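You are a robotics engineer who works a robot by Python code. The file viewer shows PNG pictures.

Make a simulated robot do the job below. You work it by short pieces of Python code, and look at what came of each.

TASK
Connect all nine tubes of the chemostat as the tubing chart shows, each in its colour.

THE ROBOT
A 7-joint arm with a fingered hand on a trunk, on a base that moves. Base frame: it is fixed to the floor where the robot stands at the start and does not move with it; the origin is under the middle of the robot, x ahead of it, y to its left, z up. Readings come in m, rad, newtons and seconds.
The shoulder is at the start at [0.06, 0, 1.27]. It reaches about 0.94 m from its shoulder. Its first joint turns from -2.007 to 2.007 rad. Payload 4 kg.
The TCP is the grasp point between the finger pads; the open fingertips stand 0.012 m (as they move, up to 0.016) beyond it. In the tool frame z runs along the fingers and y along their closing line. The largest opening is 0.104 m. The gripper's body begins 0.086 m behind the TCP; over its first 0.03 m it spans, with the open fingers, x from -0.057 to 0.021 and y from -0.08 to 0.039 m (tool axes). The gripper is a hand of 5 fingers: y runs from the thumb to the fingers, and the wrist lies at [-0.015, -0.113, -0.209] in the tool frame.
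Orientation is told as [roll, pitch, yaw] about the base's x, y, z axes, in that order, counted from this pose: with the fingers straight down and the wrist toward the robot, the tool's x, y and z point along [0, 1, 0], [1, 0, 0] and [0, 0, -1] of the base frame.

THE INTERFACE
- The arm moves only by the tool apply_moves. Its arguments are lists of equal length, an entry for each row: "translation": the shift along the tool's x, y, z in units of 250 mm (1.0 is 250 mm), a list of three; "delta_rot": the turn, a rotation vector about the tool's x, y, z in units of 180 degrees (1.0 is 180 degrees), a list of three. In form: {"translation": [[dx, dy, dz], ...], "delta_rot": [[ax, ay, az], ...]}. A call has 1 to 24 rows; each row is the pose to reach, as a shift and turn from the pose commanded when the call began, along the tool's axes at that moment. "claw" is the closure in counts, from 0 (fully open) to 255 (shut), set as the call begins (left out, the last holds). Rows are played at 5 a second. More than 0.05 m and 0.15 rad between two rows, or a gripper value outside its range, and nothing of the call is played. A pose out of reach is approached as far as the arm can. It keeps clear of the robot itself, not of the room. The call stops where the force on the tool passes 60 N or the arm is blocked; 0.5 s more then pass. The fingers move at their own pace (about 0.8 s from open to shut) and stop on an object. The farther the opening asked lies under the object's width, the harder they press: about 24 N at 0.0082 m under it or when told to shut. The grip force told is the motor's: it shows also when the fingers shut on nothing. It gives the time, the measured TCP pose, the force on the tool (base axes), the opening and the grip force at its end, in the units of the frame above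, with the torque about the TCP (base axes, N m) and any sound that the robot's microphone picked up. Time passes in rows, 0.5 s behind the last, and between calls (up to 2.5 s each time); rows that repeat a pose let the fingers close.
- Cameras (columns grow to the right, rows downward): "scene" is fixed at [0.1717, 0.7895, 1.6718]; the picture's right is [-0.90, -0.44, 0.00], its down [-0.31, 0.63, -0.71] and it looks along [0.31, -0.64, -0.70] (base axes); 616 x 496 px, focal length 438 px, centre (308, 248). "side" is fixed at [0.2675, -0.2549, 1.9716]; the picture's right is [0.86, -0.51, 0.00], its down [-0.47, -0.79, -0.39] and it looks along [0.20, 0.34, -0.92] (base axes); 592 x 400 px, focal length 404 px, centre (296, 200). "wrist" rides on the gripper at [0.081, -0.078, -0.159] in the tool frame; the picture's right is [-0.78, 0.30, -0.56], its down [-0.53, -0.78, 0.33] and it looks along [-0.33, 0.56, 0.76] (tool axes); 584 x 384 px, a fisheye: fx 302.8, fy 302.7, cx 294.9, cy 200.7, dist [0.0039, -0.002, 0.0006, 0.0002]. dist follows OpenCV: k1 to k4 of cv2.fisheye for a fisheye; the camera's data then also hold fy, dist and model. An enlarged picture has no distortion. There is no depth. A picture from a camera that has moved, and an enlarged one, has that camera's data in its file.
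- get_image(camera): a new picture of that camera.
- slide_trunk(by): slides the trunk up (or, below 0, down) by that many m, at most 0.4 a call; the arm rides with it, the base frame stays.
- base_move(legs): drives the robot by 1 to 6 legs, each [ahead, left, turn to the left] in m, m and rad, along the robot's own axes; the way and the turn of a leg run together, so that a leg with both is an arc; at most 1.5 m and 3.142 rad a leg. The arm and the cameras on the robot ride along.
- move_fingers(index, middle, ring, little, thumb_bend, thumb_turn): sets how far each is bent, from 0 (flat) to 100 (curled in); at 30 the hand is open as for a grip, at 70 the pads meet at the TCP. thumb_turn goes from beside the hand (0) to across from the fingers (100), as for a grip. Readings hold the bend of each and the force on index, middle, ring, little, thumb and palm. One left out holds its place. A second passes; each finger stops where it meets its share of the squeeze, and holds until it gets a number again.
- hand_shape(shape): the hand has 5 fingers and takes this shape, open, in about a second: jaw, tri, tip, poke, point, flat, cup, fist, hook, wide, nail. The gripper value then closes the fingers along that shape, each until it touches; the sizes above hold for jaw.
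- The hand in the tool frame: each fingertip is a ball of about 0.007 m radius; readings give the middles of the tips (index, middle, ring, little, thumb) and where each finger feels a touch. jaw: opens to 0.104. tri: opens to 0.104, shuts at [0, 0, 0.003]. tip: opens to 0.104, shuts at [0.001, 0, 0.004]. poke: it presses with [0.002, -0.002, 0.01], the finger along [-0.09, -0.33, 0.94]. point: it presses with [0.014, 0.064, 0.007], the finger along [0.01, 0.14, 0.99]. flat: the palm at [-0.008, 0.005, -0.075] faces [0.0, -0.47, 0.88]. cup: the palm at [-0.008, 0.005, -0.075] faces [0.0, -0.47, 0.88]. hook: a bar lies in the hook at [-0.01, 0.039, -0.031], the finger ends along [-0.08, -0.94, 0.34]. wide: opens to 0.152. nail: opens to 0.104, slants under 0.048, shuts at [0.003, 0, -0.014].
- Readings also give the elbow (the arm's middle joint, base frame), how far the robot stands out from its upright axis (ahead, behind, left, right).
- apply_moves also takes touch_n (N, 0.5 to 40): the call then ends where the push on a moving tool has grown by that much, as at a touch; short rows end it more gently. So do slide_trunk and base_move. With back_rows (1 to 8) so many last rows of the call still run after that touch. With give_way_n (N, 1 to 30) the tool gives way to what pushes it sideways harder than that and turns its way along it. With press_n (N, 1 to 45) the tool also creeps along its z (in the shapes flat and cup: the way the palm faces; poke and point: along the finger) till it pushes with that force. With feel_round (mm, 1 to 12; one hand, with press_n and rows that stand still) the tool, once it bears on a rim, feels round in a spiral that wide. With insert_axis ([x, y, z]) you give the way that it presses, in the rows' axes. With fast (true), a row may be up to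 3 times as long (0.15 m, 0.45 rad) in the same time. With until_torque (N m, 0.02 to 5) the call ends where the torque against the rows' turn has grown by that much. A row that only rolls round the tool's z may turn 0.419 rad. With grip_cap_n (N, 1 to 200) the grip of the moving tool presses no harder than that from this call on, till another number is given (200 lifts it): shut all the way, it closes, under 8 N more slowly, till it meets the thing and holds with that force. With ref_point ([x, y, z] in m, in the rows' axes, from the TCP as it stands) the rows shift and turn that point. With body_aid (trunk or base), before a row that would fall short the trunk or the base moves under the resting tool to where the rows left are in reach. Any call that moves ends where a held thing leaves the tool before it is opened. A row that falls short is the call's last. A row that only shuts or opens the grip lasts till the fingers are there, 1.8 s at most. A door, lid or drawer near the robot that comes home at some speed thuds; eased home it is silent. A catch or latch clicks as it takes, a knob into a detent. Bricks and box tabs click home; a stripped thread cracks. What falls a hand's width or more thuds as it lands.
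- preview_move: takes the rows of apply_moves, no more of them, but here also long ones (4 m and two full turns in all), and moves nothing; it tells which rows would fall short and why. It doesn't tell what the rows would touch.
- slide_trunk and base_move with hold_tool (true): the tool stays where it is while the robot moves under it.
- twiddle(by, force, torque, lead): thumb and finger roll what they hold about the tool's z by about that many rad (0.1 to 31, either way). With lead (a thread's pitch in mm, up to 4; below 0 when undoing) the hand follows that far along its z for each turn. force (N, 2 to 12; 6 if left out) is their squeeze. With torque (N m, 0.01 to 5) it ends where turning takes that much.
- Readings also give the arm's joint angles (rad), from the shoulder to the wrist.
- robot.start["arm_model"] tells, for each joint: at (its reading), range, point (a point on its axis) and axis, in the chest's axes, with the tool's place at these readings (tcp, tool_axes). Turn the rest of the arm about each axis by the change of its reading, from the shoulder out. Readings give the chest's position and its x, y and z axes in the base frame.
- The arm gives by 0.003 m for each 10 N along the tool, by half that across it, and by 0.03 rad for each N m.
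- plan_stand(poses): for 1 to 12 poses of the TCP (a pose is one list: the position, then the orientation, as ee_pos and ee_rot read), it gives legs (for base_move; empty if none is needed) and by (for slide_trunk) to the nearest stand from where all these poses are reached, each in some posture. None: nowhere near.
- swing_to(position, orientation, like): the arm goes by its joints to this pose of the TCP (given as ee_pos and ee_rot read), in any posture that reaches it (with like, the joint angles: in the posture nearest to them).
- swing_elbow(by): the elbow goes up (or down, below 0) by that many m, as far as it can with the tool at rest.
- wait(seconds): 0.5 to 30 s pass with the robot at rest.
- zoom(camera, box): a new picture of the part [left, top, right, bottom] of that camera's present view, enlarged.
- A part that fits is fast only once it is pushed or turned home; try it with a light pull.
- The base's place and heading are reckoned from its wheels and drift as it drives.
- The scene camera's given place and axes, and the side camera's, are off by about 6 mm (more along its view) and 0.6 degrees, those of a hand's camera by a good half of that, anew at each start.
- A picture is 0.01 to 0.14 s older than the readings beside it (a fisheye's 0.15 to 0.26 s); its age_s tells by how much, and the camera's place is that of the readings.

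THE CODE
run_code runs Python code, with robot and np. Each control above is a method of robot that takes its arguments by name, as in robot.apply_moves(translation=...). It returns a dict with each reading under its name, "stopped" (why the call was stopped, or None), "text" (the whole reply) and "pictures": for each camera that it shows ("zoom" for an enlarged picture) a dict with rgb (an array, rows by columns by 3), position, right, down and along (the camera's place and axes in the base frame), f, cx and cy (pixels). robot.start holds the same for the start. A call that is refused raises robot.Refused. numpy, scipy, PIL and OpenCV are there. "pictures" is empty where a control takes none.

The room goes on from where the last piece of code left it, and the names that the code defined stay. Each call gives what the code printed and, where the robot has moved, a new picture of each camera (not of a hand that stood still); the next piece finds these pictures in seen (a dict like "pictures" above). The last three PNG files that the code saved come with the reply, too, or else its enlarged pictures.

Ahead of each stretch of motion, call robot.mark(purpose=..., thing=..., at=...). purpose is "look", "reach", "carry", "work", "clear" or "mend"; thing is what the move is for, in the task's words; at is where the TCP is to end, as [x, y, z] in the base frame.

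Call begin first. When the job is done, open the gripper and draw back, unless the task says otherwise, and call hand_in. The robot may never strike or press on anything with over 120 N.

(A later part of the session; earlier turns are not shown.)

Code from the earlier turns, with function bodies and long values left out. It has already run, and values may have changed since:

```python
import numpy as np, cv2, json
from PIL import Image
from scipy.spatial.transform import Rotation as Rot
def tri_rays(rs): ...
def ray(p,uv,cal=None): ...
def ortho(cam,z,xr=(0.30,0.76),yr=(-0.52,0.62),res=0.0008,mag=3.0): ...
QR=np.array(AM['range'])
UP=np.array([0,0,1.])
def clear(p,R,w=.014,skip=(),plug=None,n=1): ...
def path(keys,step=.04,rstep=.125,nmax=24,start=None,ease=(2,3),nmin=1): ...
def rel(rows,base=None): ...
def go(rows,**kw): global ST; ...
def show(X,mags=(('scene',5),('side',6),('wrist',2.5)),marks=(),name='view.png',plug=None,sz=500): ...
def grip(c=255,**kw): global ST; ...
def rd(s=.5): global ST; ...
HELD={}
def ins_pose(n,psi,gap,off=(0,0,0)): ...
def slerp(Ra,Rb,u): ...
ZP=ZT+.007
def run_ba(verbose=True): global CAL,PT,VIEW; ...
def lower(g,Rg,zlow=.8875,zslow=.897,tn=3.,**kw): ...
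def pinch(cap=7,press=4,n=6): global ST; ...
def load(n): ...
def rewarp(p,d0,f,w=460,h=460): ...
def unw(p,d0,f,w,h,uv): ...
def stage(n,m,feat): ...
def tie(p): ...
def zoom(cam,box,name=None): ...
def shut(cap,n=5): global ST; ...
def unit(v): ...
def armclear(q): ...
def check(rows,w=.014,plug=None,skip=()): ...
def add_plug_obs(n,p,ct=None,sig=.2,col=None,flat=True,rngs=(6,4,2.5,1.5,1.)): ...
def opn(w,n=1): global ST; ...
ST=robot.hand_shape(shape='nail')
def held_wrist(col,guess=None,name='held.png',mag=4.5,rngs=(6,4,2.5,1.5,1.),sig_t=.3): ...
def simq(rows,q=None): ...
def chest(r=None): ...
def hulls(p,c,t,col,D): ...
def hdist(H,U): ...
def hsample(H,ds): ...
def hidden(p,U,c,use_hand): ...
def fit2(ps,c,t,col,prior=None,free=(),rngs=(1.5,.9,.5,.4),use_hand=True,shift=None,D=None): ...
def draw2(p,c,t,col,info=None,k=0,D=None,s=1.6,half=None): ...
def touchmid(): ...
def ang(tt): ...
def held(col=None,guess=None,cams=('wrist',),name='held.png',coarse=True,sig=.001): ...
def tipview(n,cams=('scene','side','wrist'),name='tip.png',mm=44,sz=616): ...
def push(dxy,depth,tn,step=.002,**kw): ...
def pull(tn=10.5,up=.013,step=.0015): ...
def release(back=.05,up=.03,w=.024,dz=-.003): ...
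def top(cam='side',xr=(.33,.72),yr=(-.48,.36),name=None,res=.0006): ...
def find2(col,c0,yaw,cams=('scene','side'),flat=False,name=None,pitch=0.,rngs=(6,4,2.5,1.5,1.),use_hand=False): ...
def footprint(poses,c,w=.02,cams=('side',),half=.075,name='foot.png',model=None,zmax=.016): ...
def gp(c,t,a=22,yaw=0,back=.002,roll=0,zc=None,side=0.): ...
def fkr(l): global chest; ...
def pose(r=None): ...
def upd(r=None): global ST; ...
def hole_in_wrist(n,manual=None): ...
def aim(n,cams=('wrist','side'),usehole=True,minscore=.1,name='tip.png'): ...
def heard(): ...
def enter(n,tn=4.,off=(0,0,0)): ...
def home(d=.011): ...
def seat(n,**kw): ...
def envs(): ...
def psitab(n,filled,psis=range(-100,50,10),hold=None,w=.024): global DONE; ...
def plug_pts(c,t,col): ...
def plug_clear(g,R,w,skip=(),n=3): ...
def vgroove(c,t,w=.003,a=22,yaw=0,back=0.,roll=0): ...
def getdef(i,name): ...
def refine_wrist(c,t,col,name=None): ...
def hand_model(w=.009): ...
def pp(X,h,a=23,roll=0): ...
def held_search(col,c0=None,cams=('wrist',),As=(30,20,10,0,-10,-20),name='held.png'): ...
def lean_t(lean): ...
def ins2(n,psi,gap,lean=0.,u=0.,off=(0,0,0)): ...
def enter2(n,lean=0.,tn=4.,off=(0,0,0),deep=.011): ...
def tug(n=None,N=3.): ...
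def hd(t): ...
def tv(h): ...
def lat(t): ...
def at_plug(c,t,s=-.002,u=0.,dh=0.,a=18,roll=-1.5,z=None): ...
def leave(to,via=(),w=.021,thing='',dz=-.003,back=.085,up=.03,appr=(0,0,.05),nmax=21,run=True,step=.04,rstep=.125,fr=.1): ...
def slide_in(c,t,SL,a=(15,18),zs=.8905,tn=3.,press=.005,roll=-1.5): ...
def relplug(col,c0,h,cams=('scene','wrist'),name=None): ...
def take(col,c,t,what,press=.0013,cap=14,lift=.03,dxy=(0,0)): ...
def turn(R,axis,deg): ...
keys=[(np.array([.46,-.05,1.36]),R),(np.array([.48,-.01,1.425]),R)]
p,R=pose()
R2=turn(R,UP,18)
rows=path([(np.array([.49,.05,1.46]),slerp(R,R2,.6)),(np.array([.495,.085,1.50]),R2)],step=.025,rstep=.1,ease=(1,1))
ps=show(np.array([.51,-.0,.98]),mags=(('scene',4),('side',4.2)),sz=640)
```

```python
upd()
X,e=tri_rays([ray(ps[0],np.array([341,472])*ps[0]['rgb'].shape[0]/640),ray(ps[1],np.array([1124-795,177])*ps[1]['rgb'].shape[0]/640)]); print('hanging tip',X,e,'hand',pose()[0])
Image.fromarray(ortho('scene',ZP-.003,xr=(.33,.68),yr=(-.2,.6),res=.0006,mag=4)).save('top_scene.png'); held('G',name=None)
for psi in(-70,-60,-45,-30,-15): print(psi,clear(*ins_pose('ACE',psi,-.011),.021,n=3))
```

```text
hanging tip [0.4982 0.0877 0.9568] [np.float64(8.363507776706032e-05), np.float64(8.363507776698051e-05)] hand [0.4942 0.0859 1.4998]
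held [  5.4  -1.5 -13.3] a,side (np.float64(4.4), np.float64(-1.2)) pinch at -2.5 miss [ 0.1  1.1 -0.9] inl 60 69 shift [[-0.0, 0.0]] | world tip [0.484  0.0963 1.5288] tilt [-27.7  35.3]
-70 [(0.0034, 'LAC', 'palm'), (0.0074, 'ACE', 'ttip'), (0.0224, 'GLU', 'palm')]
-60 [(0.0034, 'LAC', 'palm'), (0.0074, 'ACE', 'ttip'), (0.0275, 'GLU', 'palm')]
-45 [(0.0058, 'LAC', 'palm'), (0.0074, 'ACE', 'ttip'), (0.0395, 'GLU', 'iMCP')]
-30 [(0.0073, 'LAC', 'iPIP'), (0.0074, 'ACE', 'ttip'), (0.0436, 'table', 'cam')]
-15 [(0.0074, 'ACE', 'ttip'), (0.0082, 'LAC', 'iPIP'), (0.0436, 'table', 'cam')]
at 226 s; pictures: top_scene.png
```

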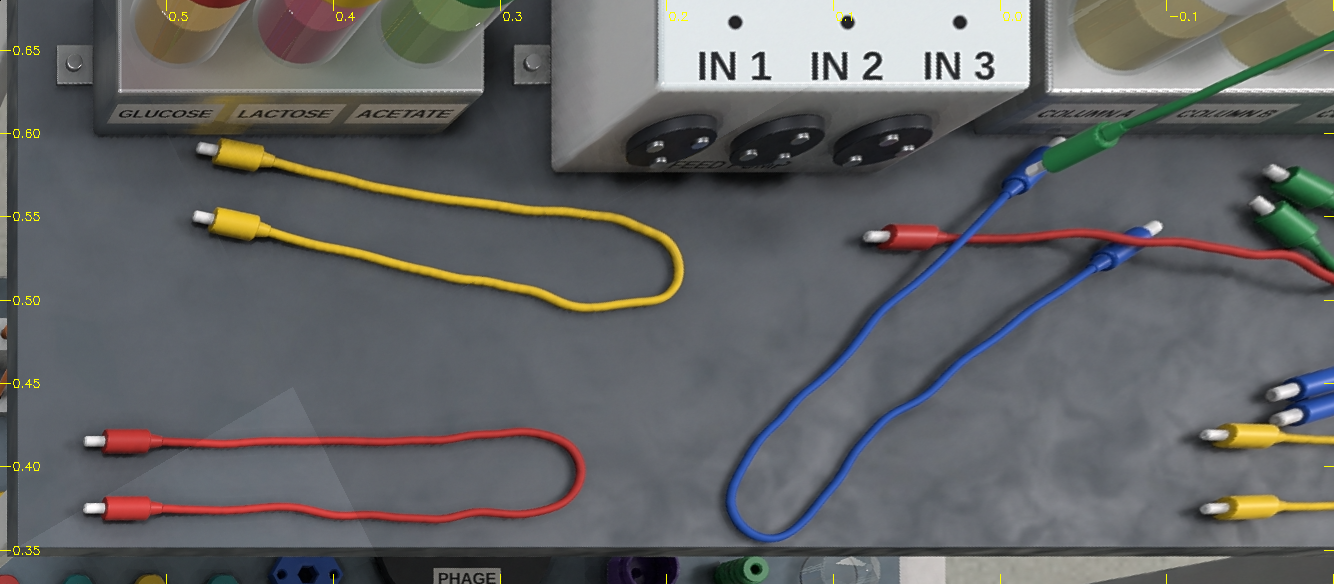

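```python
p,R=pose()
h,Rh=ins2('ACE',-35,.016,6.)
def orient(h_,pitch,roll):
    "tool x at heading h_, nose up by pitch; roll>0 lifts the index side"
    x=tv(h_)*np.cos(np.radians(pitch))+UP*np.sin(np.radians(pitch)); y0=lat(tv(h_)); z0=np.cross(x,y0)
    y=y0*np.cos(np.radians(roll))-z0*np.sin(np.radians(roll)); return np.array([x,y,np.cross(x,y)]).T
print(hd(R[:,0]),np.degrees(np.arcsin(R[2,0])),R[2,1])
V1=orient(-35,15,45); V2=orient(-30,-20,70)
rows1=path([(np.array([.475,.14,1.475]),V1),(np.array([.465,.21,1.41]),V2)],step=.02,rstep=.11,ease=(2,2))
print(check(rows1,w=.008))
rows2=path([(np.array([.475,.33,1.28]),slerp(V2,Rh,.45)),(h+[-.09,.03,.07],slerp(V2,Rh,.95)),(h+[0,0,.02],Rh),(h,Rh)],step=.027,rstep=.11,ease=(2,4),start=rows1[-1],nmax=23)
qs,e=simq(rows1+rows2); print(len(rows2),e); print(qs[::4].round(2)); print(QR.round(2))
print(robot.preview_move(**rel((rows1+rows2)[1::2][-24:]))['text'][:400])
print(min(clear(*r,.008) for r in rows2))
```

```text
-36.52112980489239 42.92186877658021 -0.003353380244143421
rows 17 steps [0.013 0.109] least 0 (0.2124, 'board', 'lPIP') end (0.2599, 'board', 'ttip') forearm (0.301, 'board') qend [-0.24 -0.28  0.06  2.24 -0.48 -0.73  0.12] ik 0.0445
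   ['would fall short: row 11, 12, 13, 14, 15, 16, 17 (row 11: joint 2 at its end (1 is at the shoulder); short by 0.003 m and 0.035 rad; another posture of the arm reaches the last pose; with body_aid the robot looks for a place from which the rows are in reach)']
False
21 0.044485723573854656
[[-0.04  0.36 -0.49  0.83 -1.94 -1.89  2.82]
 [-0.25  0.02 -0.47  1.3  -2.12 -1.36  2.54]
 [-0.32 -0.26 -0.3   1.73 -2.05 -0.76  2.15]
 [-0.15 -0.28 -0.    2.07 -1.15 -0.52  1.04]
 [-0.24 -0.28  0.06  2.24 -0.48 -0.73  0.12]
 [-0.22 -0.18  0.35  2.23  0.05 -0.64 -0.55]
 [-0.3   0.18  0.62  2.1   0.7  -0.86 -1.48]
 [-0.53  0.58  0.55  1.84  0.88 -1.13 -1.96]
 [-0.63  0.89  0.41  1.54  0.92 -1.18 -2.19]
 [-0.61  1.03  0.32  1.41  0.86 -1.1  -2.17]]
[[-1.95  1.95]
 [-0.31  2.71]
 [-2.57  2.57]
 [ 0.03  2.65]
 [-2.86  2.86]
 [-2.01  2.01]
 [-3.    3.  ]]
would fall short: row 6, 7, 8, 9, 10, 11 (row 6: joint 2 at its end (1 is at the shoulder); short by 0.015 m and 0.14 rad; another posture of the arm reaches the last pose; with body_aid the robot looks for a place from which the rows are in reach)
fingertips at the last pose, as now bent (base frame): [[0.652, 0.378, 1.051], [0.611, 0.392, 1.069], [0.607, 0.392, 1.087], [0.603, 0.392, 1.1], [0.63
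(0.0345, 'ACE', 'tIP')
at 226 s; pictures: scene, wrist, side
```

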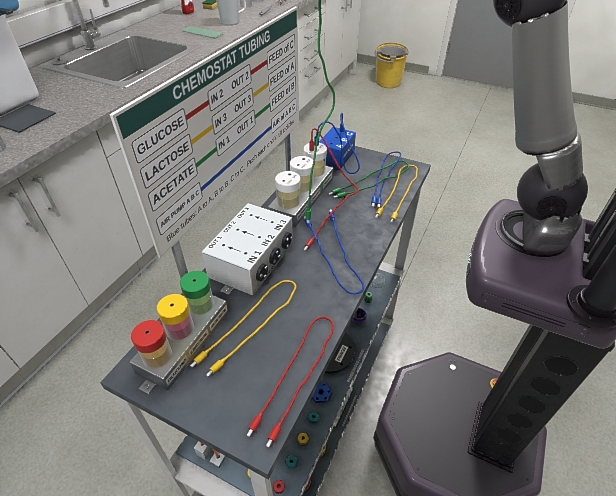

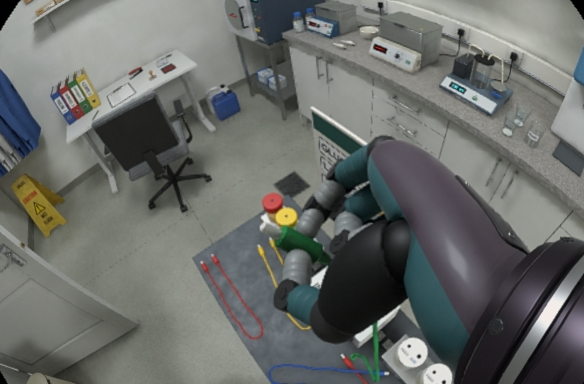

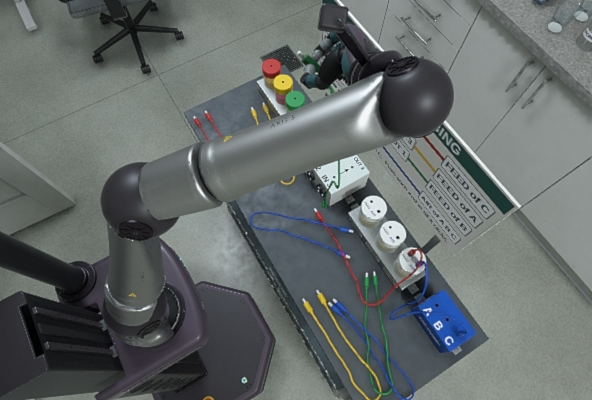

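```python
def pv(rows):
    k=int(np.ceil(len(rows)/24)); rr=rows[k-1::k]
    if rr[-1] is not rows[-1]: rr=rr[:23]+[rows[-1]]
    return robot.preview_move(**rel(rr))['text'].split('\n')[0][:150]
res=[]
for psi in(-35,-45):
  h,Rh=ins2('ACE',psi,.016,6.)
  for hh,pit,rol in[(-30,0,40),(-30,-10,50),(-15,0,50),(0,-10,55),(-30,-30,45)]:
    V2=orient(hh,pit,rol)
    keys=[(np.array([.485,.16,1.47]),slerp(R,V2,.5)),(np.array([.48,.24,1.38]),V2),(np.array([.49,.34,1.25]),slerp(V2,Rh,.5)),(h+[-.08,.03,.07],slerp(V2,Rh,.95)),(h+[0,0,.02],Rh),(h,Rh)]
    rows=path(keys,step=.027,rstep=.11,ease=(2,4),nmax=46); qs,e=simq(rows)
    print(psi,hh,pit,rol,len(rows),round(e,4),'q2min',qs[:,1].min().round(2),'|q6|min',np.abs(qs[:,5]).min().round(2),qs[-1].round(2),pv(rows))
```

```text
-35 -30 0 40 29 0.4121 q2min -0.28 |q6|min 0.01 [ 1.89 -0.28  2.4   1.83 -2.3   0.73  1.88] would fall short: row 7, 8, 9, 10, 11, 12, 13, 14, 15 (row 7: joint 2, 5 at its end (1 is at the shoulder); short by 0.009 m and 0.035 rad; another po
-35 -30 -10 50 31 0.0002 q2min -0.27 |q6|min 0.13 [-1.05  1.05 -0.37  1.4  -1.98  0.78  1.23] every row is in reach
-35 -15 0 50 31 0.0563 q2min -0.28 |q6|min 0.09 [-0.6   1.04  0.33  1.4  -2.3   1.11  0.97] would fall short: row 6, 7, 8, 9, 10, 11, 12, 13, 14, 15, 16 (row 6: joint 2, 5, 7 at its end (1 is at the shoulder); short by 0.02 m and 0.087 rad; a
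-35 0 -10 55 33 0.4121 q2min -0.28 |q6|min 0.0 [ 1.89 -0.28  2.4   1.83 -2.3   0.73  1.88] would fall short: row 6, 7, 8, 9, 10, 11, 12, 13, 14, 15, 16, 17 (row 6: joint 2, 5, 7 at its end (1 is at the shoulder); short by 0.023 m and 0.157 r
-35 -30 -30 45 32 0.0184 q2min -0.28 |q6|min 0.1 [-0.54  1.06  0.42  1.4  -2.34  1.15  0.93] every row is in reach
-45 -30 0 40 29 0.4172 q2min -0.28 |q6|min 0.0 [ 1.87 -0.28  2.41  1.73 -1.91  0.7   1.58] would fall short: row 7, 8, 9, 10, 11, 12, 13, 14, 15 (row 7: joint 2, 5 at its end (1 is at the shoulder); short by 0.022 m and 0.087 rad; another po
-45 -30 -10 50 31 0.0002 q2min -0.27 |q6|min 0.14 [-0.99  1.09 -0.24  1.26 -1.75  0.94  0.98] every row is in reach
-45 -15 0 50 31 0.0606 q2min -0.28 |q6|min 0.1 [-0.63  1.11  0.38  1.26 -2.14  1.24  0.84] would fall short: row 6, 7, 8, 9, 10, 11 (row 6: joint 2, 5, 7 at its end (1 is at the shoulder); short by 0.023 m and 0.105 rad; another posture of t
-45 0 -10 55 33 0.4172 q2min -0.28 |q6|min 0.02 [ 1.87 -0.28  2.41  1.73 -1.91  0.7   1.58] would fall short: row 6, 7, 8, 9, 10, 11, 12, 13, 14, 15, 16, 17 (row 6: joint 2, 5, 7 at its end (1 is at the shoulder); short by 0.023 m and 0.157 r
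-45 -30 -30 45 32 0.0196 q2min -0.28 |q6|min 0.08 [-0.59  1.13  0.45  1.26 -2.19  1.27  0.82] every row is in reach
at 226 s; pictures: scene, wrist, side
```

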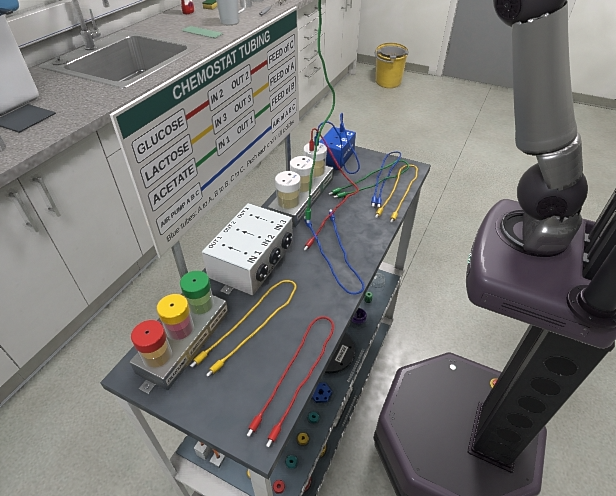

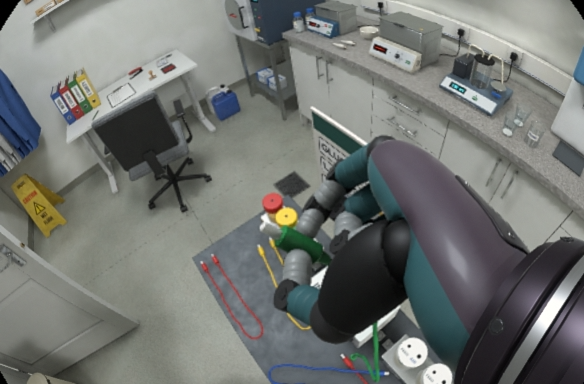

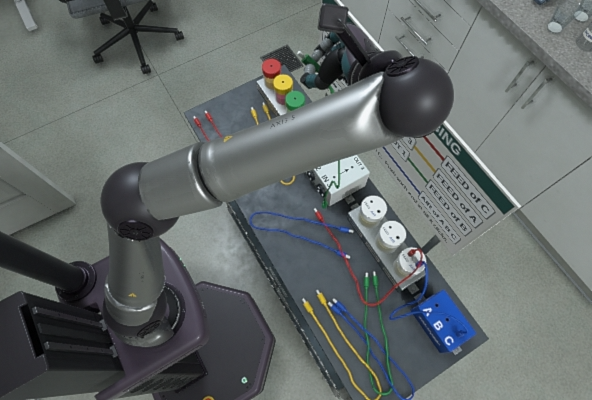

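```python
psi=-35; h,Rh=ins2('ACE',psi,.016,4.); CAND={}
for hh,pit,rol in[(-40,-30,15),(-40,-30,25),(-30,-45,30),(-45,-45,25),(-50,-30,25),(-55,-20,30),(-60,-30,20)]:
    V2=orient(hh,pit,rol)
    keys=[(np.array([.485,.16,1.46]),slerp(R,V2,.45)),(np.array([.48,.24,1.36]),V2),(np.array([.49,.34,1.24]),slerp(V2,Rh,.55)),(h+[-.08,.03,.07],slerp(V2,Rh,.95)),(h+[0,0,.02],Rh),(h,Rh)]
    rows=path(keys,step=.032,rstep=.13,ease=(2,3),nmax=46); qs,e=simq(rows); CAND[hh,pit,rol]=rows
    print(hh,pit,rol,len(rows),round(e,4),'q2min',qs[:,1].min().round(2),'q6max',qs[:,5].max().round(2),qs[-1].round(2),pv(rows))
```

```text
-40 -30 15 26 0.4187 q2min -0.28 q6max 0.78 [ 1.88 -0.28  2.41  1.84 -2.29  0.78  1.87] would fall short: row 6, 7, 8, 9, 10, 11, 12, 13 (row 6: joint 2, 5 at its end (1 is at the shoulder); short by 0.023 m and 0.105 rad; another posture
-40 -30 25 26 0.4187 q2min -0.28 q6max 0.78 [ 1.88 -0.28  2.41  1.84 -2.29  0.78  1.87] would fall short: row 7, 8, 9, 10, 11, 12, 13 (row 7: joint 2, 5 at its end (1 is at the shoulder); short by 0.058 m and 0.192 rad; another posture of
-30 -45 30 28 0.4187 q2min -0.28 q6max 0.78 [ 1.88 -0.28  2.41  1.84 -2.29  0.78  1.87] would fall short: row 6, 7, 8, 9, 10, 11, 12, 13, 14 (row 6: joint 2, 5 at its end (1 is at the shoulder); short by 0.01 m and 0.07 rad; another postu
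-45 -45 25 28 0.4187 q2min -0.28 q6max 0.78 [ 1.88 -0.28  2.41  1.84 -2.29  0.78  1.87] would fall short: row 7, 8, 9, 10, 11, 12, 13, 14 (row 7: joint 2, 5 at its end (1 is at the shoulder); short by 0.01 m and 0.052 rad; another posture
-50 -30 25 26 0.4187 q2min -0.28 q6max 0.78 [ 1.88 -0.28  2.41  1.84 -2.29  0.78  1.87] would fall short: row 7, 8, 9, 10, 11, 12, 13 (row 7: joint 2, 5 at its end (1 is at the shoulder); short by 0.009 m and 0.035 rad; another posture of
-55 -20 30 25 0.4187 q2min -0.28 q6max 0.78 [ 1.88 -0.28  2.41  1.84 -2.29  0.78  1.87] would fall short: row 8, 9, 10, 11, 12, 13 (row 8: joint 2 at its end (1 is at the shoulder); short by 0.065 m and 0.244 rad; another posture of the a
-60 -30 20 26 0.4187 q2min -0.28 q6max 0.78 [ 1.88 -0.28  2.41  1.84 -2.29  0.78  1.87] would fall short: row 8, 9, 10, 11, 12, 13 (row 8: joint 2, 5 at its end (1 is at the shoulder); short by 0.052 m and 0.175 rad; another posture of th
at 226 s; pictures: scene, wrist, side
```

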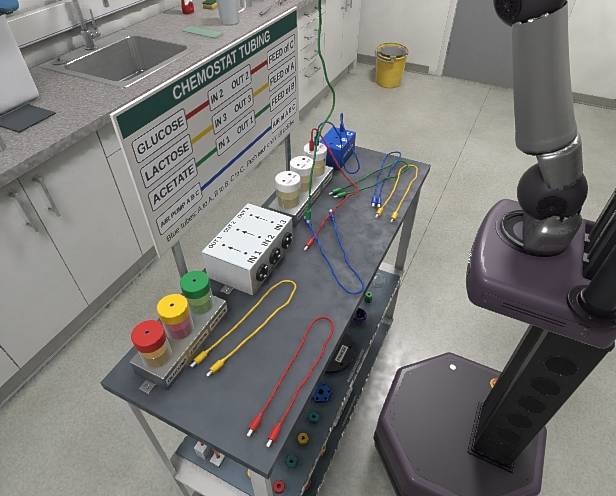

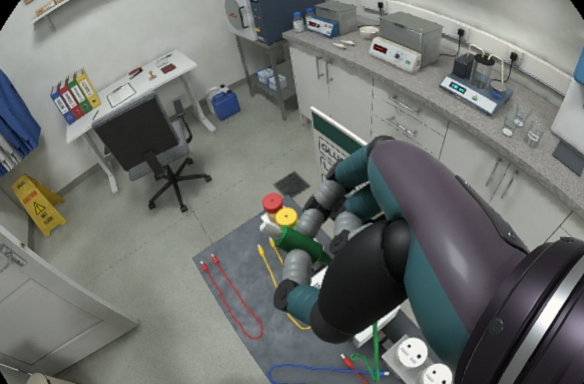

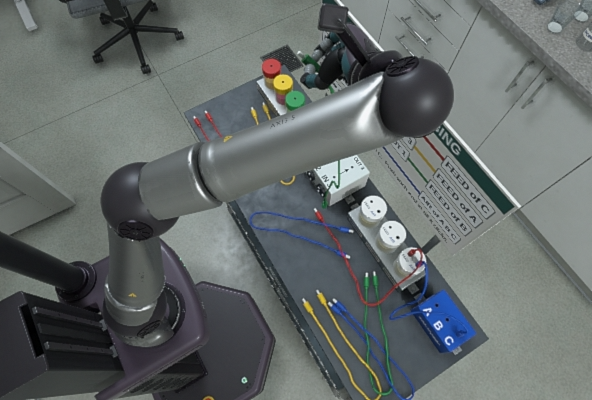

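```python
CAND={}
V1=orient(-35,25,5)
for hh,pit,rol in[(-40,-10,15),(-40,-20,30),(-30,-20,45),(-30,-45,30),(-20,-10,45),(-50,-30,25)]:
    V2=orient(hh,pit,rol)
    keys=[(np.array([.475,.17,1.47]),slerp(R,V1,.6)),(np.array([.49,.27,1.33]),V1),(np.array([.54,.35,1.20]),V2),(h+[-.055,.02,.07],slerp(V2,Rh,.9)),(h+[0,0,.02],Rh),(h,Rh)]
    rows=path(keys,step=.032,rstep=.13,ease=(2,3),nmax=46); qs,e=simq(rows); CAND[hh,pit,rol]=rows
    print(hh,pit,rol,len(rows),round(e,4),'q2min',qs[:,1].min().round(2),'q6max',qs[:,5].max().round(2),qs[-1].round(2),pv(rows))
print(simq(CAND[-40,-20,30])[0][::2].round(2))
```

```text
-40 -10 15 27 0.0002 q2min 0.14 q6max -0.16 [-1.52  1.86 -1.68  1.4  -1.86 -0.19  2.27] every row is in reach
-40 -20 30 27 0.0002 q2min 0.14 q6max 0.8 [-1.07  1.07 -0.39  1.4  -1.98  0.8   1.23] every row is in reach
-30 -20 45 28 0.0002 q2min 0.14 q6max 0.08 [-1.52  1.67 -1.45  1.4  -0.37  0.08  0.56] every row is in reach
-30 -45 30 27 0.0002 q2min 0.14 q6max 0.06 [-1.52  1.9  -1.72  1.4  -1.76 -0.23  2.22] every row is in reach
-20 -10 45 28 0.0002 q2min 0.14 q6max 0.15 [-1.5   1.57 -1.33  1.4  -1.14  0.15  1.22] every row is in reach
-50 -30 25 27 0.0002 q2min 0.14 q6max 0.81 [-1.05  1.06 -0.37  1.4  -1.99  0.81  1.22] every row is in reach
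[[-0.07  0.37 -0.5   0.82 -1.95 -1.9   2.83]
 [-0.28  0.24 -0.52  1.02 -2.13 -1.69  2.77]
 [-0.49  0.15 -0.52  1.21 -2.28 -1.44  2.76]
 [-0.95  0.16 -0.91  1.36 -2.27 -1.26  2.69]
 [-1.25  0.21 -1.13  1.5  -2.24 -1.04  2.57]
 [-1.4   0.23 -1.13  1.64 -2.22 -0.71  2.4 ]
 [-1.44  0.27 -1.05  1.76 -2.09 -0.39  2.11]
 [-1.16  0.27 -0.59  1.81 -1.69 -0.03  1.5 ]
 [-0.92  0.36 -0.22  1.8  -2.1   0.29  1.69]
 [-1.02  0.5  -0.27  1.74 -2.02  0.47  1.5 ]
 [-1.09  0.65 -0.31  1.65 -1.94  0.63  1.32]
 [-1.12  0.84 -0.35  1.53 -1.92  0.76  1.19]
 [-1.08  1.01 -0.39  1.43 -1.97  0.79  1.2 ]
 [-1.07  1.07 -0.39  1.4  -1.98  0.8   1.23]]
at 226 s; pictures: scene, wrist, side
```

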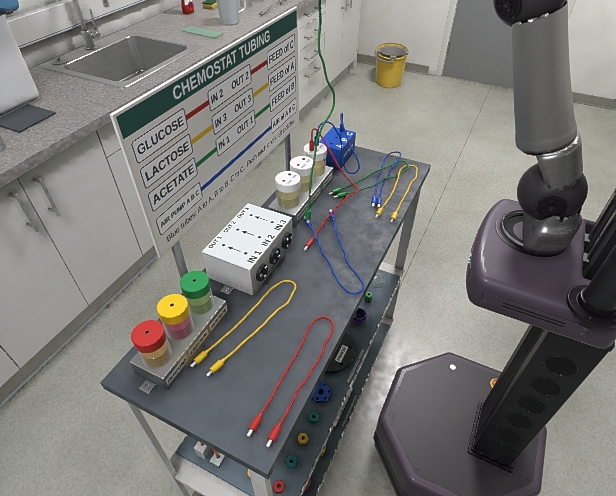

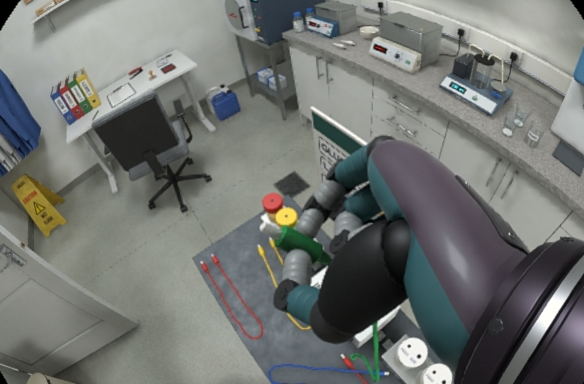

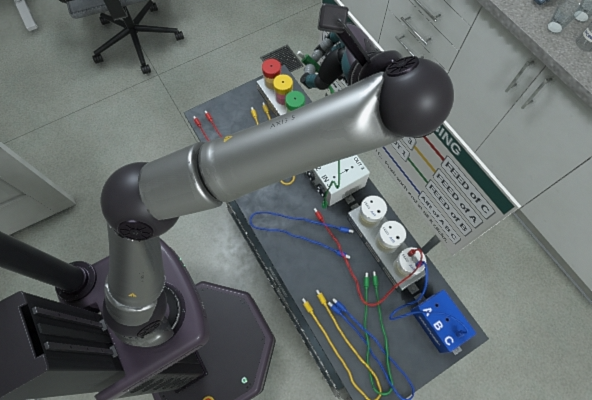

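```python
full=CAND[-40,-20,30]; print([(i,r[0].round(3).tolist()) for i,r in enumerate(full)][8:18])
V2=orient(-40,-20,30); mid=(np.array([.515,.315,1.255]),slerp(V1,V2,.55))
rows=path([(np.array([.475,.17,1.475]),slerp(R,V1,.6)),(np.array([.487,.26,1.35]),V1),mid],step=.024,rstep=.11,ease=(3,2))
if check(rows,w=.008):
    robot.mark(purpose='carry',thing='green tube, first end, to the acetate bottle',at=mid[0].tolist())
    go(rows)
    show(np.array([.49,.25,.98]),mags=(('scene',2.),('side',2.4)),sz=600); held('G',name=None)
```

```text
[(8, [0.493, 0.265, 1.335]), (9, [0.5, 0.282, 1.31]), (10, [0.507, 0.297, 1.286]), (11, [0.515, 0.309, 1.266]), (12, [0.522, 0.32, 1.248]), (13, [0.529, 0.33, 1.23]), (14, [0.537, 0.34, 1.214]), (15, [0.545, 0.348, 1.199]), (16, [0.553, 0.354, 1.185]), (17, [0.561, 0.36, 1.173])]
rows 18 steps [0.023 0.089] least 17 (0.1596, 'board', 'lPIP') end (0.1596, 'board', 'lPIP') forearm (0.263, 'board') qend [-1.52  0.29 -1.2   1.74 -2.04 -0.51  2.14] ik 0.0002
   ['every row is in reach']
t 230.6 stop None pos [0.5157, 0.3152, 1.2558] F [-0.3, 0.0, 0.3] T [0.02, -0.02, 0.03] w 0.0064 grip 8.9 ff [8.5, 0.1, 0.1, 0.0, 8.6, 0.0]
  q [-0.915, 0.141, -0.438, 1.749, -2.457, -0.354, 2.423] elbow [0.0875, 0.039, 1.5228] trunk [-0.754, 0.236] tips [0.0035, 0.0098, -0.0132] [0.0033, -0.0125, -0.0141]
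  > touch: [[0.0037, 0.0053, -0.0138], -, -, -, [0.0032, -0.0074, -0.0148]]
  > joints allow a turn about the tool's z of: [0.0, -2.618]
  > stops so far: 1
  off [-0.0831 -0.1992  0.4959] [ 0.09 -0.21 -0.03]
held [  5.   -0.9 -12. ] a,side (np.float64(-0.7), np.float64(-0.7)) pinch at -1.7 miss [-0.   0.3 -2.6] inl 68 71 shift [[-0.0, 0.0]] | world tip [0.4919 0.3342 1.2673] tilt [-37.7  43.2]
at 232 s; pictures: scene, wrist, side, view.png
```

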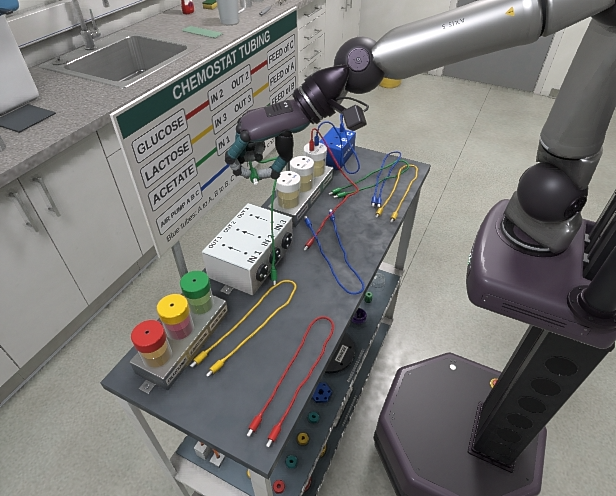

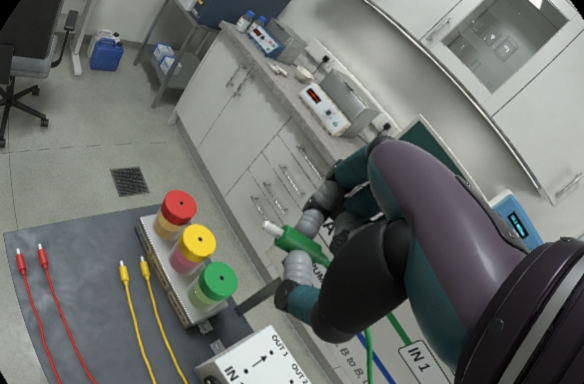

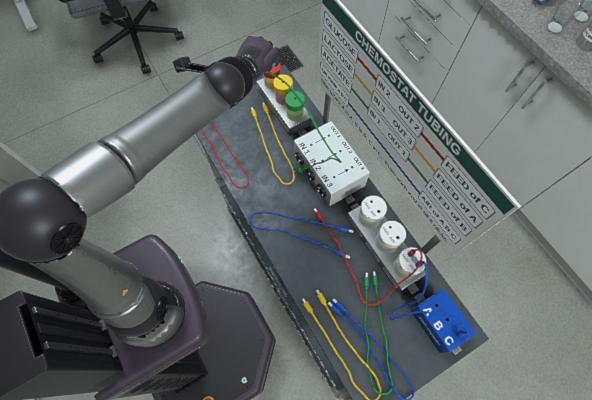

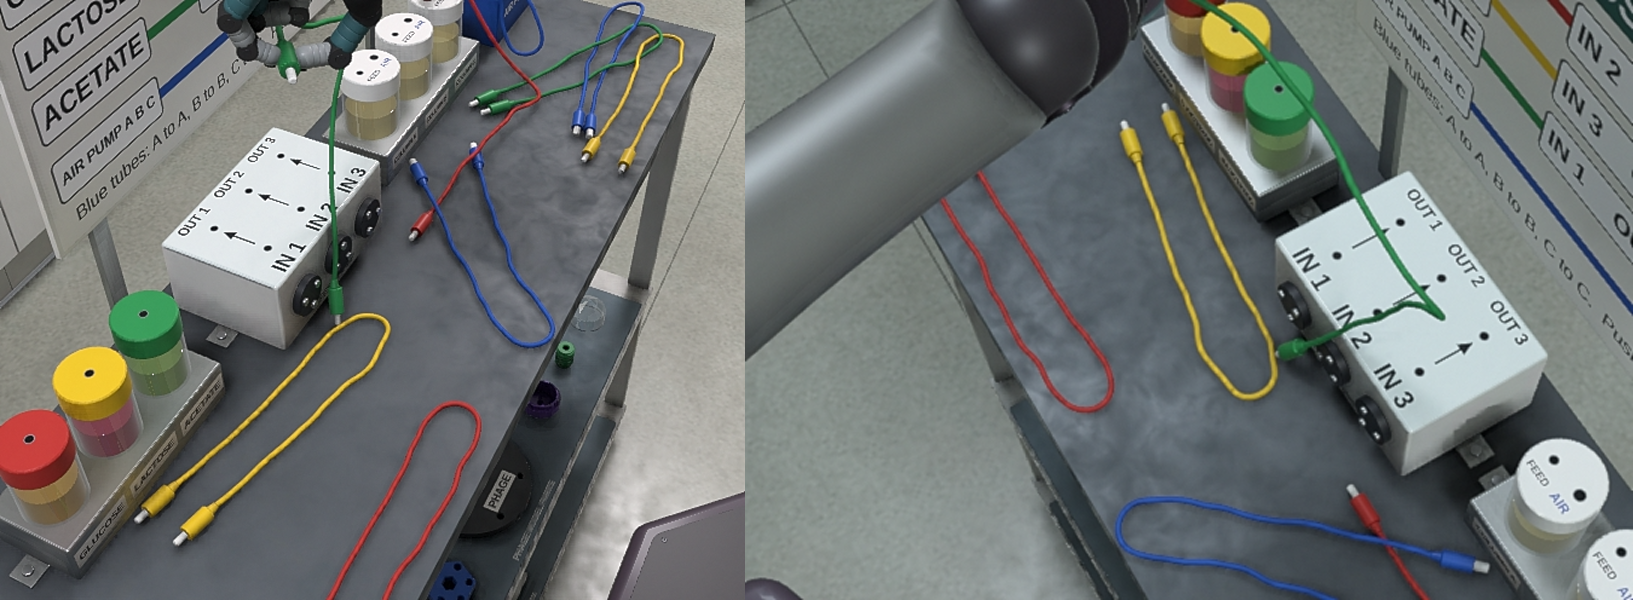

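```python
h,Rh=ins2('ACE',-30,.016,5.); V2=orient(-40,-25,35)
rows=path([(np.array([.50,.36,1.19]),V2),(np.array([.52,.395,1.11]),slerp(V2,Rh,.8)),(h+[-.04,.01,.03],Rh),(h+[0,0,.012],Rh),(h,Rh)],step=.022,rstep=.105,ease=(2,4),nmax=23); rows+=[rows[-1]]
if check(rows,w=.008,plug=(HELD['c'],HELD['t'])):
    robot.mark(purpose='carry',thing='green tube, first end, to the acetate bottle',at=h.tolist())
    go(rows)
    if ST['width']>.004: held_search('G',As=(10,0,-10,-20))
    show(np.array([.53,.25,.98]),mags=(('scene',2.),('side',2.4)),sz=600)
```

```text
rows 23 steps [0.022 0.105] least 21 (0.016, 'ACE', 'ptip') end (0.016, 'ACE', 'ptip') forearm (0.138, 'table') qend [-0.83  1.02 -0.05  1.46 -2.3   1.    1.18] ik 0.0002
   ['every row is in reach']
t 237.6 stop None pos [0.6561, 0.363, 1.0492] F [-0.3, 0.2, -0.8] T [0.05, 0.01, -0.01] w 0.0065 grip 9.1 ff [8.6, 0.1, 0.1, 0.1, 8.4, 0.0]
  q [-1.038, 1.056, -0.363, 1.464, -2.192, 0.857, 1.335] elbow [0.2145, 0.2623, 1.3454] trunk [-0.754, 0.236] tips [0.0035, 0.0098, -0.0132] [0.0033, -0.0125, -0.0141]
  > touch: [[0.0032, 0.0046, -0.0142], -, -, -, [0.0033, -0.0069, -0.0158]]
  > joints allow a turn about the tool's z of: [2.094, -0.524]
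  > stops so far: 1
  off [ 0.6233  0.4512 -0.1639] [0.03 0.1  0.21]
held [  5.1  -0.9 -11.9] a,side (np.float64(-1.8), np.float64(1.3)) pinch at -1.7 miss [-0.1  0.1 -2.9] inl 62 70 shift [[-0.0, 0.0]] | world tip [0.6431 0.3709 1.0211] tilt [-4.4  4.8]
at 238 s; pictures: scene, wrist, side, held.png, view.png
```

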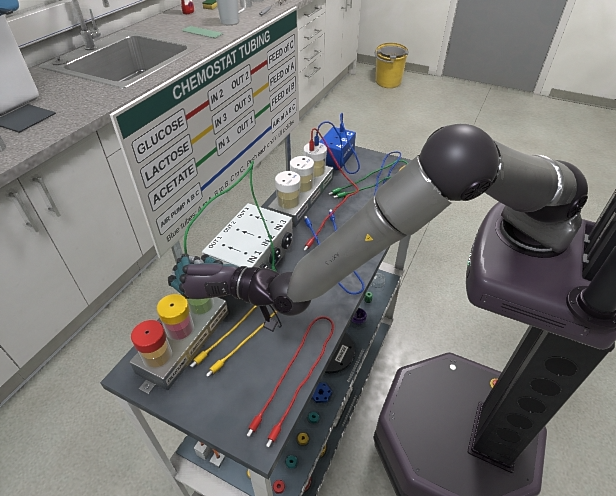

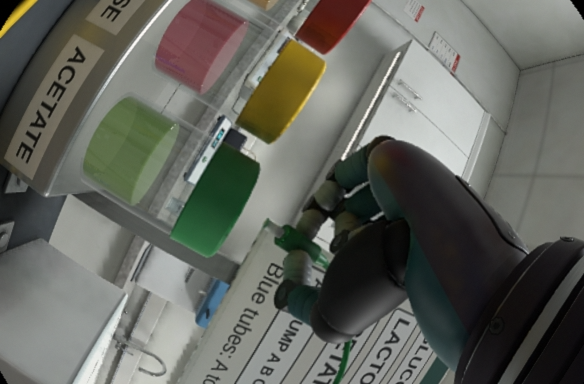

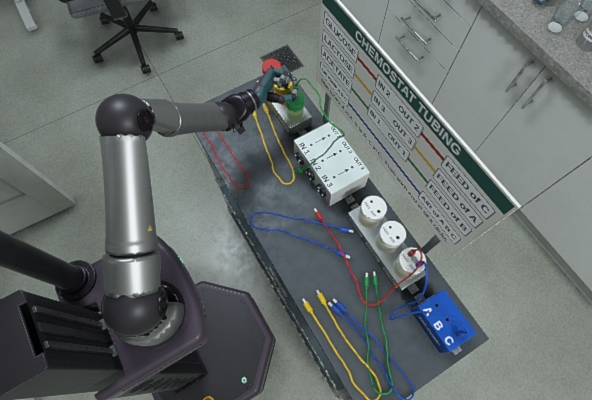

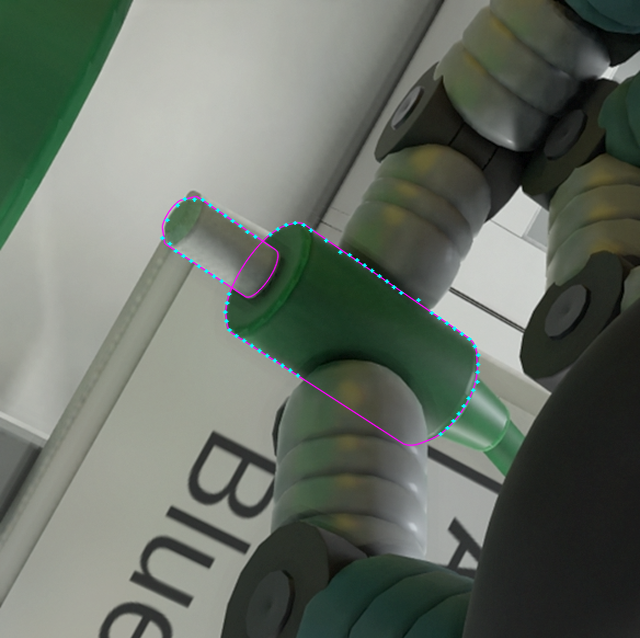

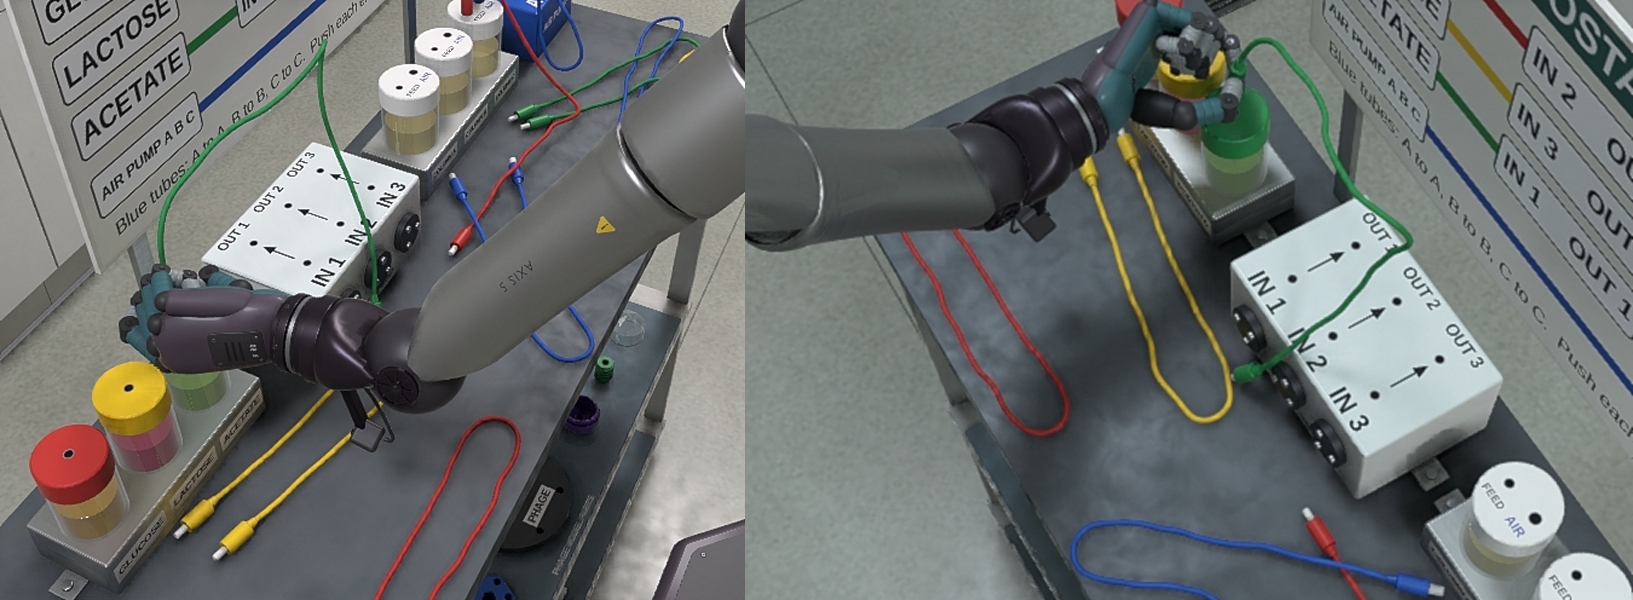

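```python
e=aim('ACE',cams=('wrist','side','scene'),usehole=False)
print(clear(*ins2('ACE',-30,-.012,3.,1),.021,n=4))
```

```text
held [  5.1  -0.9 -11.9] a,side (np.float64(-3.8), np.float64(0.2)) pinch at -1.7 miss [-0.2  0.1 -2.9] inl 60 64 shift [[-0.0, 0.0]] | world tip [0.642  0.3709 1.0211] tilt [-6.6  4.9]
all views: moved [0.2 0.5 0.7] points [72, 13, 0] inl 73 85 shift [[-0.7, 0.2], [0.0, -0.1], [0.0, 0.0]]
tip to port mm [ -0.   -2.5 -16.9] tilt [-5.7  4.7]
[(0.0008, 'LAC', 'iPIP'), (0.0062, 'ACE', 'ttip'), (0.0327, 'table', 'cam'), (0.0465, 'GLU', 'iPIP')]
at 238 s; pictures: tip.png
```

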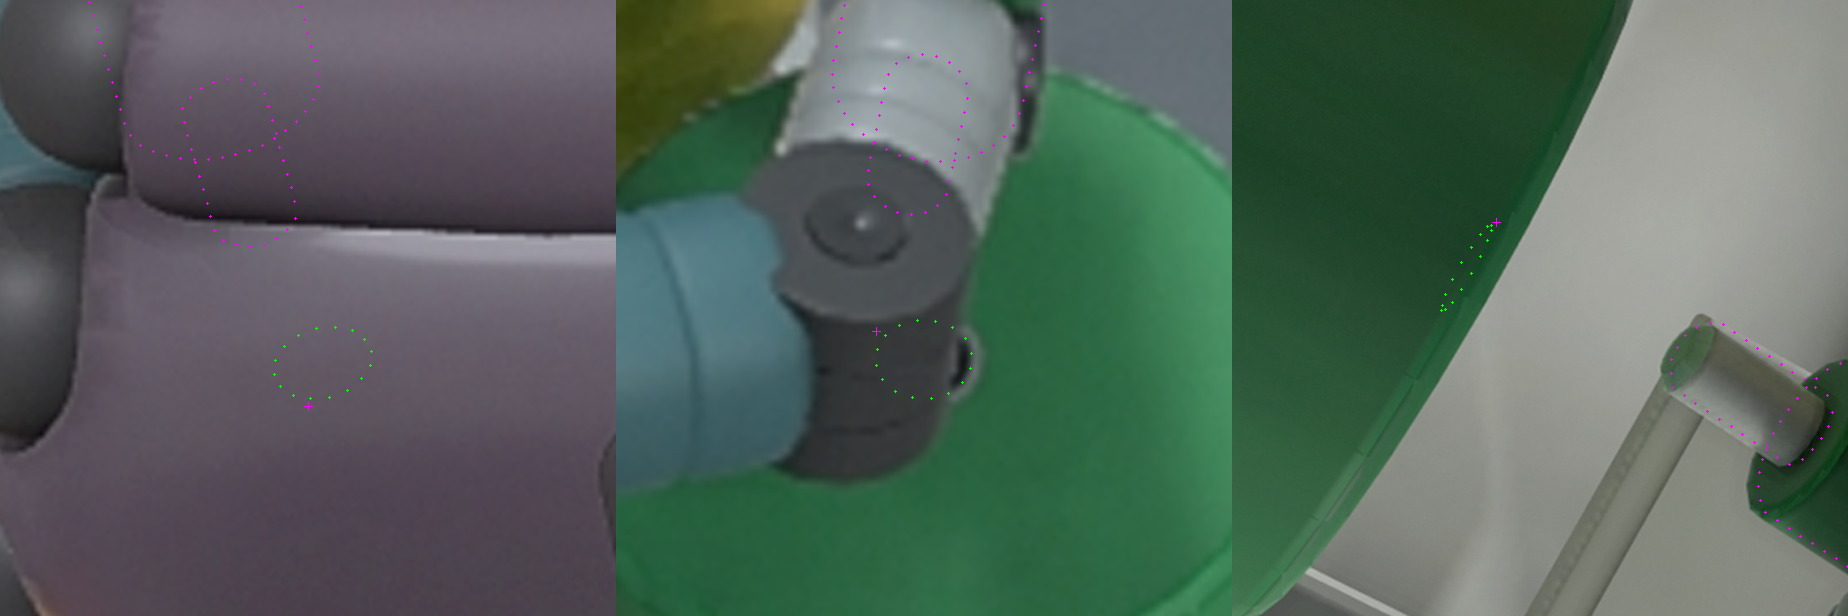

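```python
HELD['t']=Rot.from_rotvec([0,-np.radians(1.),0]).apply(HELD['t']); print(ang(HELD['t']))
for psi in(-25,-15,-8): print(psi,clear(*ins2('ACE',psi,-.013,7.,1),.021,n=3))
p,R=pose(); h,Rh=ins2('ACE',-12,.006,6.)
rows=path([(h+[0,0,.005],slerp(R,Rh,.7)),(h,Rh)],step=.005,rstep=.07,ease=(1,2)); rows+=[rows[-1]]
if check(rows,w=.008,plug=(HELD['c'],HELD['t'])):
    robot.mark(purpose='carry',thing='green tube, first end, to the acetate bottle',at=h.tolist())
    go(rows); aim('ACE',cams=('wrist','side','scene'),usehole=False)
```

```text
(np.float64(-1.9), np.float64(0.6))
-25 [(0.0043, 'LAC', 'iPIP'), (0.0059, 'ACE', 'ttip'), (0.0456, 'table', 'cam')]
-15 [(0.0048, 'LAC', 'iPIP'), (0.0059, 'ACE', 'ttip'), (0.0456, 'table', 'cam')]
-8 [(0.0048, 'LAC', 'iPIP'), (0.0059, 'ACE', 'ttip'), (0.0456, 'table', 'cam')]
rows 7 steps [0.003 0.069] least 5 (0.006, 'ACE', 'ptip') end (0.006, 'ACE', 'ptip') forearm (0.119, 'pump') qend [-1.13  1.11 -0.63  1.61 -2.76  0.83  1.94] ik 0.0002
   ['every row is in reach']
t 240.0 stop None pos [0.6569, 0.3656, 1.0385] F [1.1, 0.2, 0.0] T [0.0, -0.01, 0.01] w 0.0065 grip 9.1 ff [8.5, 0.0, 0.1, 0.0, 8.6, 0.0]
  q [-0.944, 1.021, -0.367, 1.611, -2.791, 0.904, 1.728] elbow [0.2358, 0.241, 1.3581] trunk [-0.754, 0.236] tips [0.0035, 0.0098, -0.0132] [0.0033, -0.0125, -0.0141]
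  > touch: [[0.0026, 0.0041, -0.014], -, -, -, [0.0026, -0.0068, -0.0143]]
  > joints allow a turn about the tool's z of: [2.443, -3.142]
  > stops so far: 1
  off [-0.3246 -0.6773 -0.679 ] [ 0.1   0.04 -0.06]
held [  5.1  -0.9 -11.9] a,side (np.float64(-3.4), np.float64(0.5)) pinch at -1.9 miss [-0.2 -0.1 -2.7] inl 60 62 shift [[-0.0, 0.0]] | world tip [0.6413 0.3681 1.01  ] tilt [-7.3  1.5]
all views: moved [-0.   0.8  0.1] points [62, 18, 0] inl 66 80 shift [[-0.4, 0.6], [-0.1, 0.0], [0.0, 0.0]]
tip to port mm [ 1.2 -0.  -5.2] tilt [-6.8  1.6]
at 241 s; pictures: scene, wrist, side, tip.png
```

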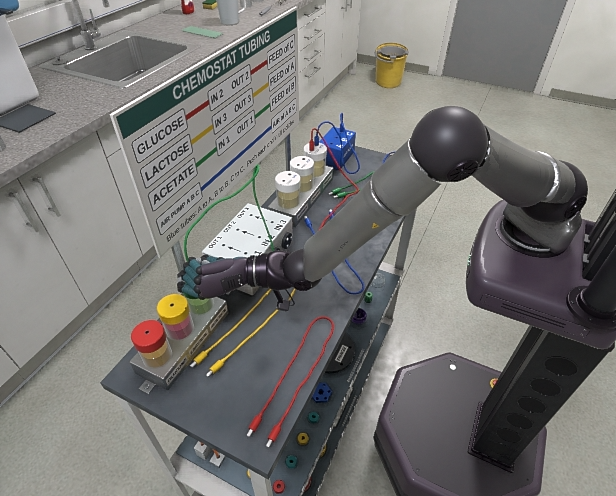

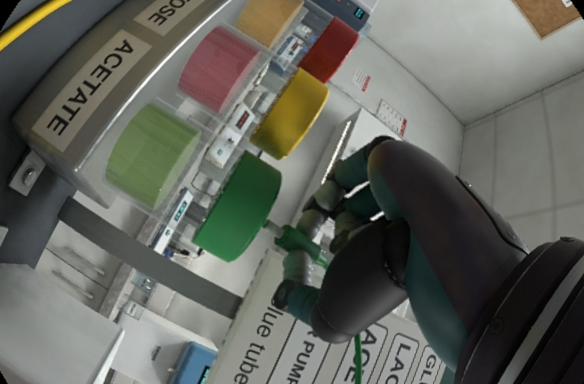

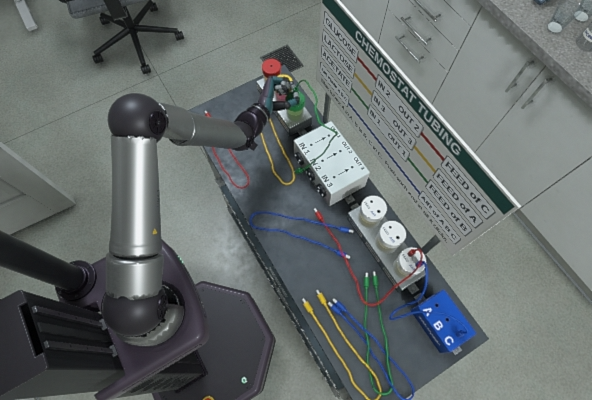

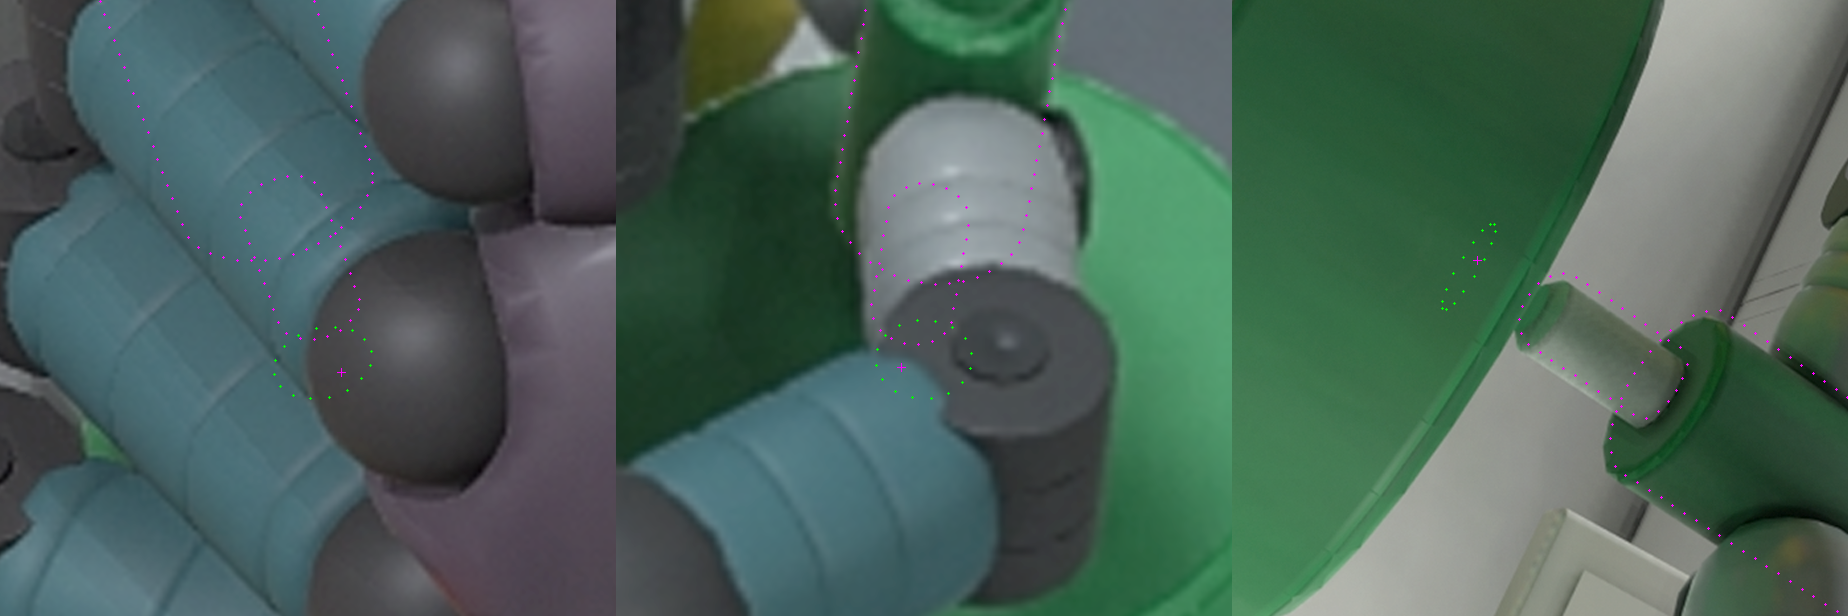

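```python
dep=enter2('ACE',6.5,tn=3.5,off=(0,.0003,0)); tipview('ACE')
```

```text
t 243.1 stop stopped in row 9: the force on the tool changed by as much as was asked; the commanded pose now lies on the row's line, as far along as the tool got pos [0.6547, 0.3658, 1.0279] F [1.3, 0.4, -1.7] T [-0.02, -0.05, 0.02] w 0.0069 grip 14.1 ff [11.5, 0.0, 0.0, 0.0, 11.4, 0.1]
  q [-0.946, 1.049, -0.36, 1.607, -2.777, 0.932, 1.719] elbow [0.2356, 0.2465, 1.3518] trunk [-0.754, 0.236] tips [0.0035, 0.0087, -0.0138] [0.0044, -0.0122, -0.0164]
  > touch: [[0.004, 0.0056, -0.0142], -, -, -, [0.0039, -0.0068, -0.0154]]
  > joints allow a turn about the tool's z of: [2.443, -3.142]
  > stops so far: 1
  > stopped in row 9: the force on the tool changed by as much as was asked; the commanded pose now lies on the row's line, as far along as the tool got
  off [-0.1994 -0.9664  4.5606] [-0.02  0.04 -0.08]
depth mm 6.1
at 243 s; pictures: scene, wrist, side, tip.png
```

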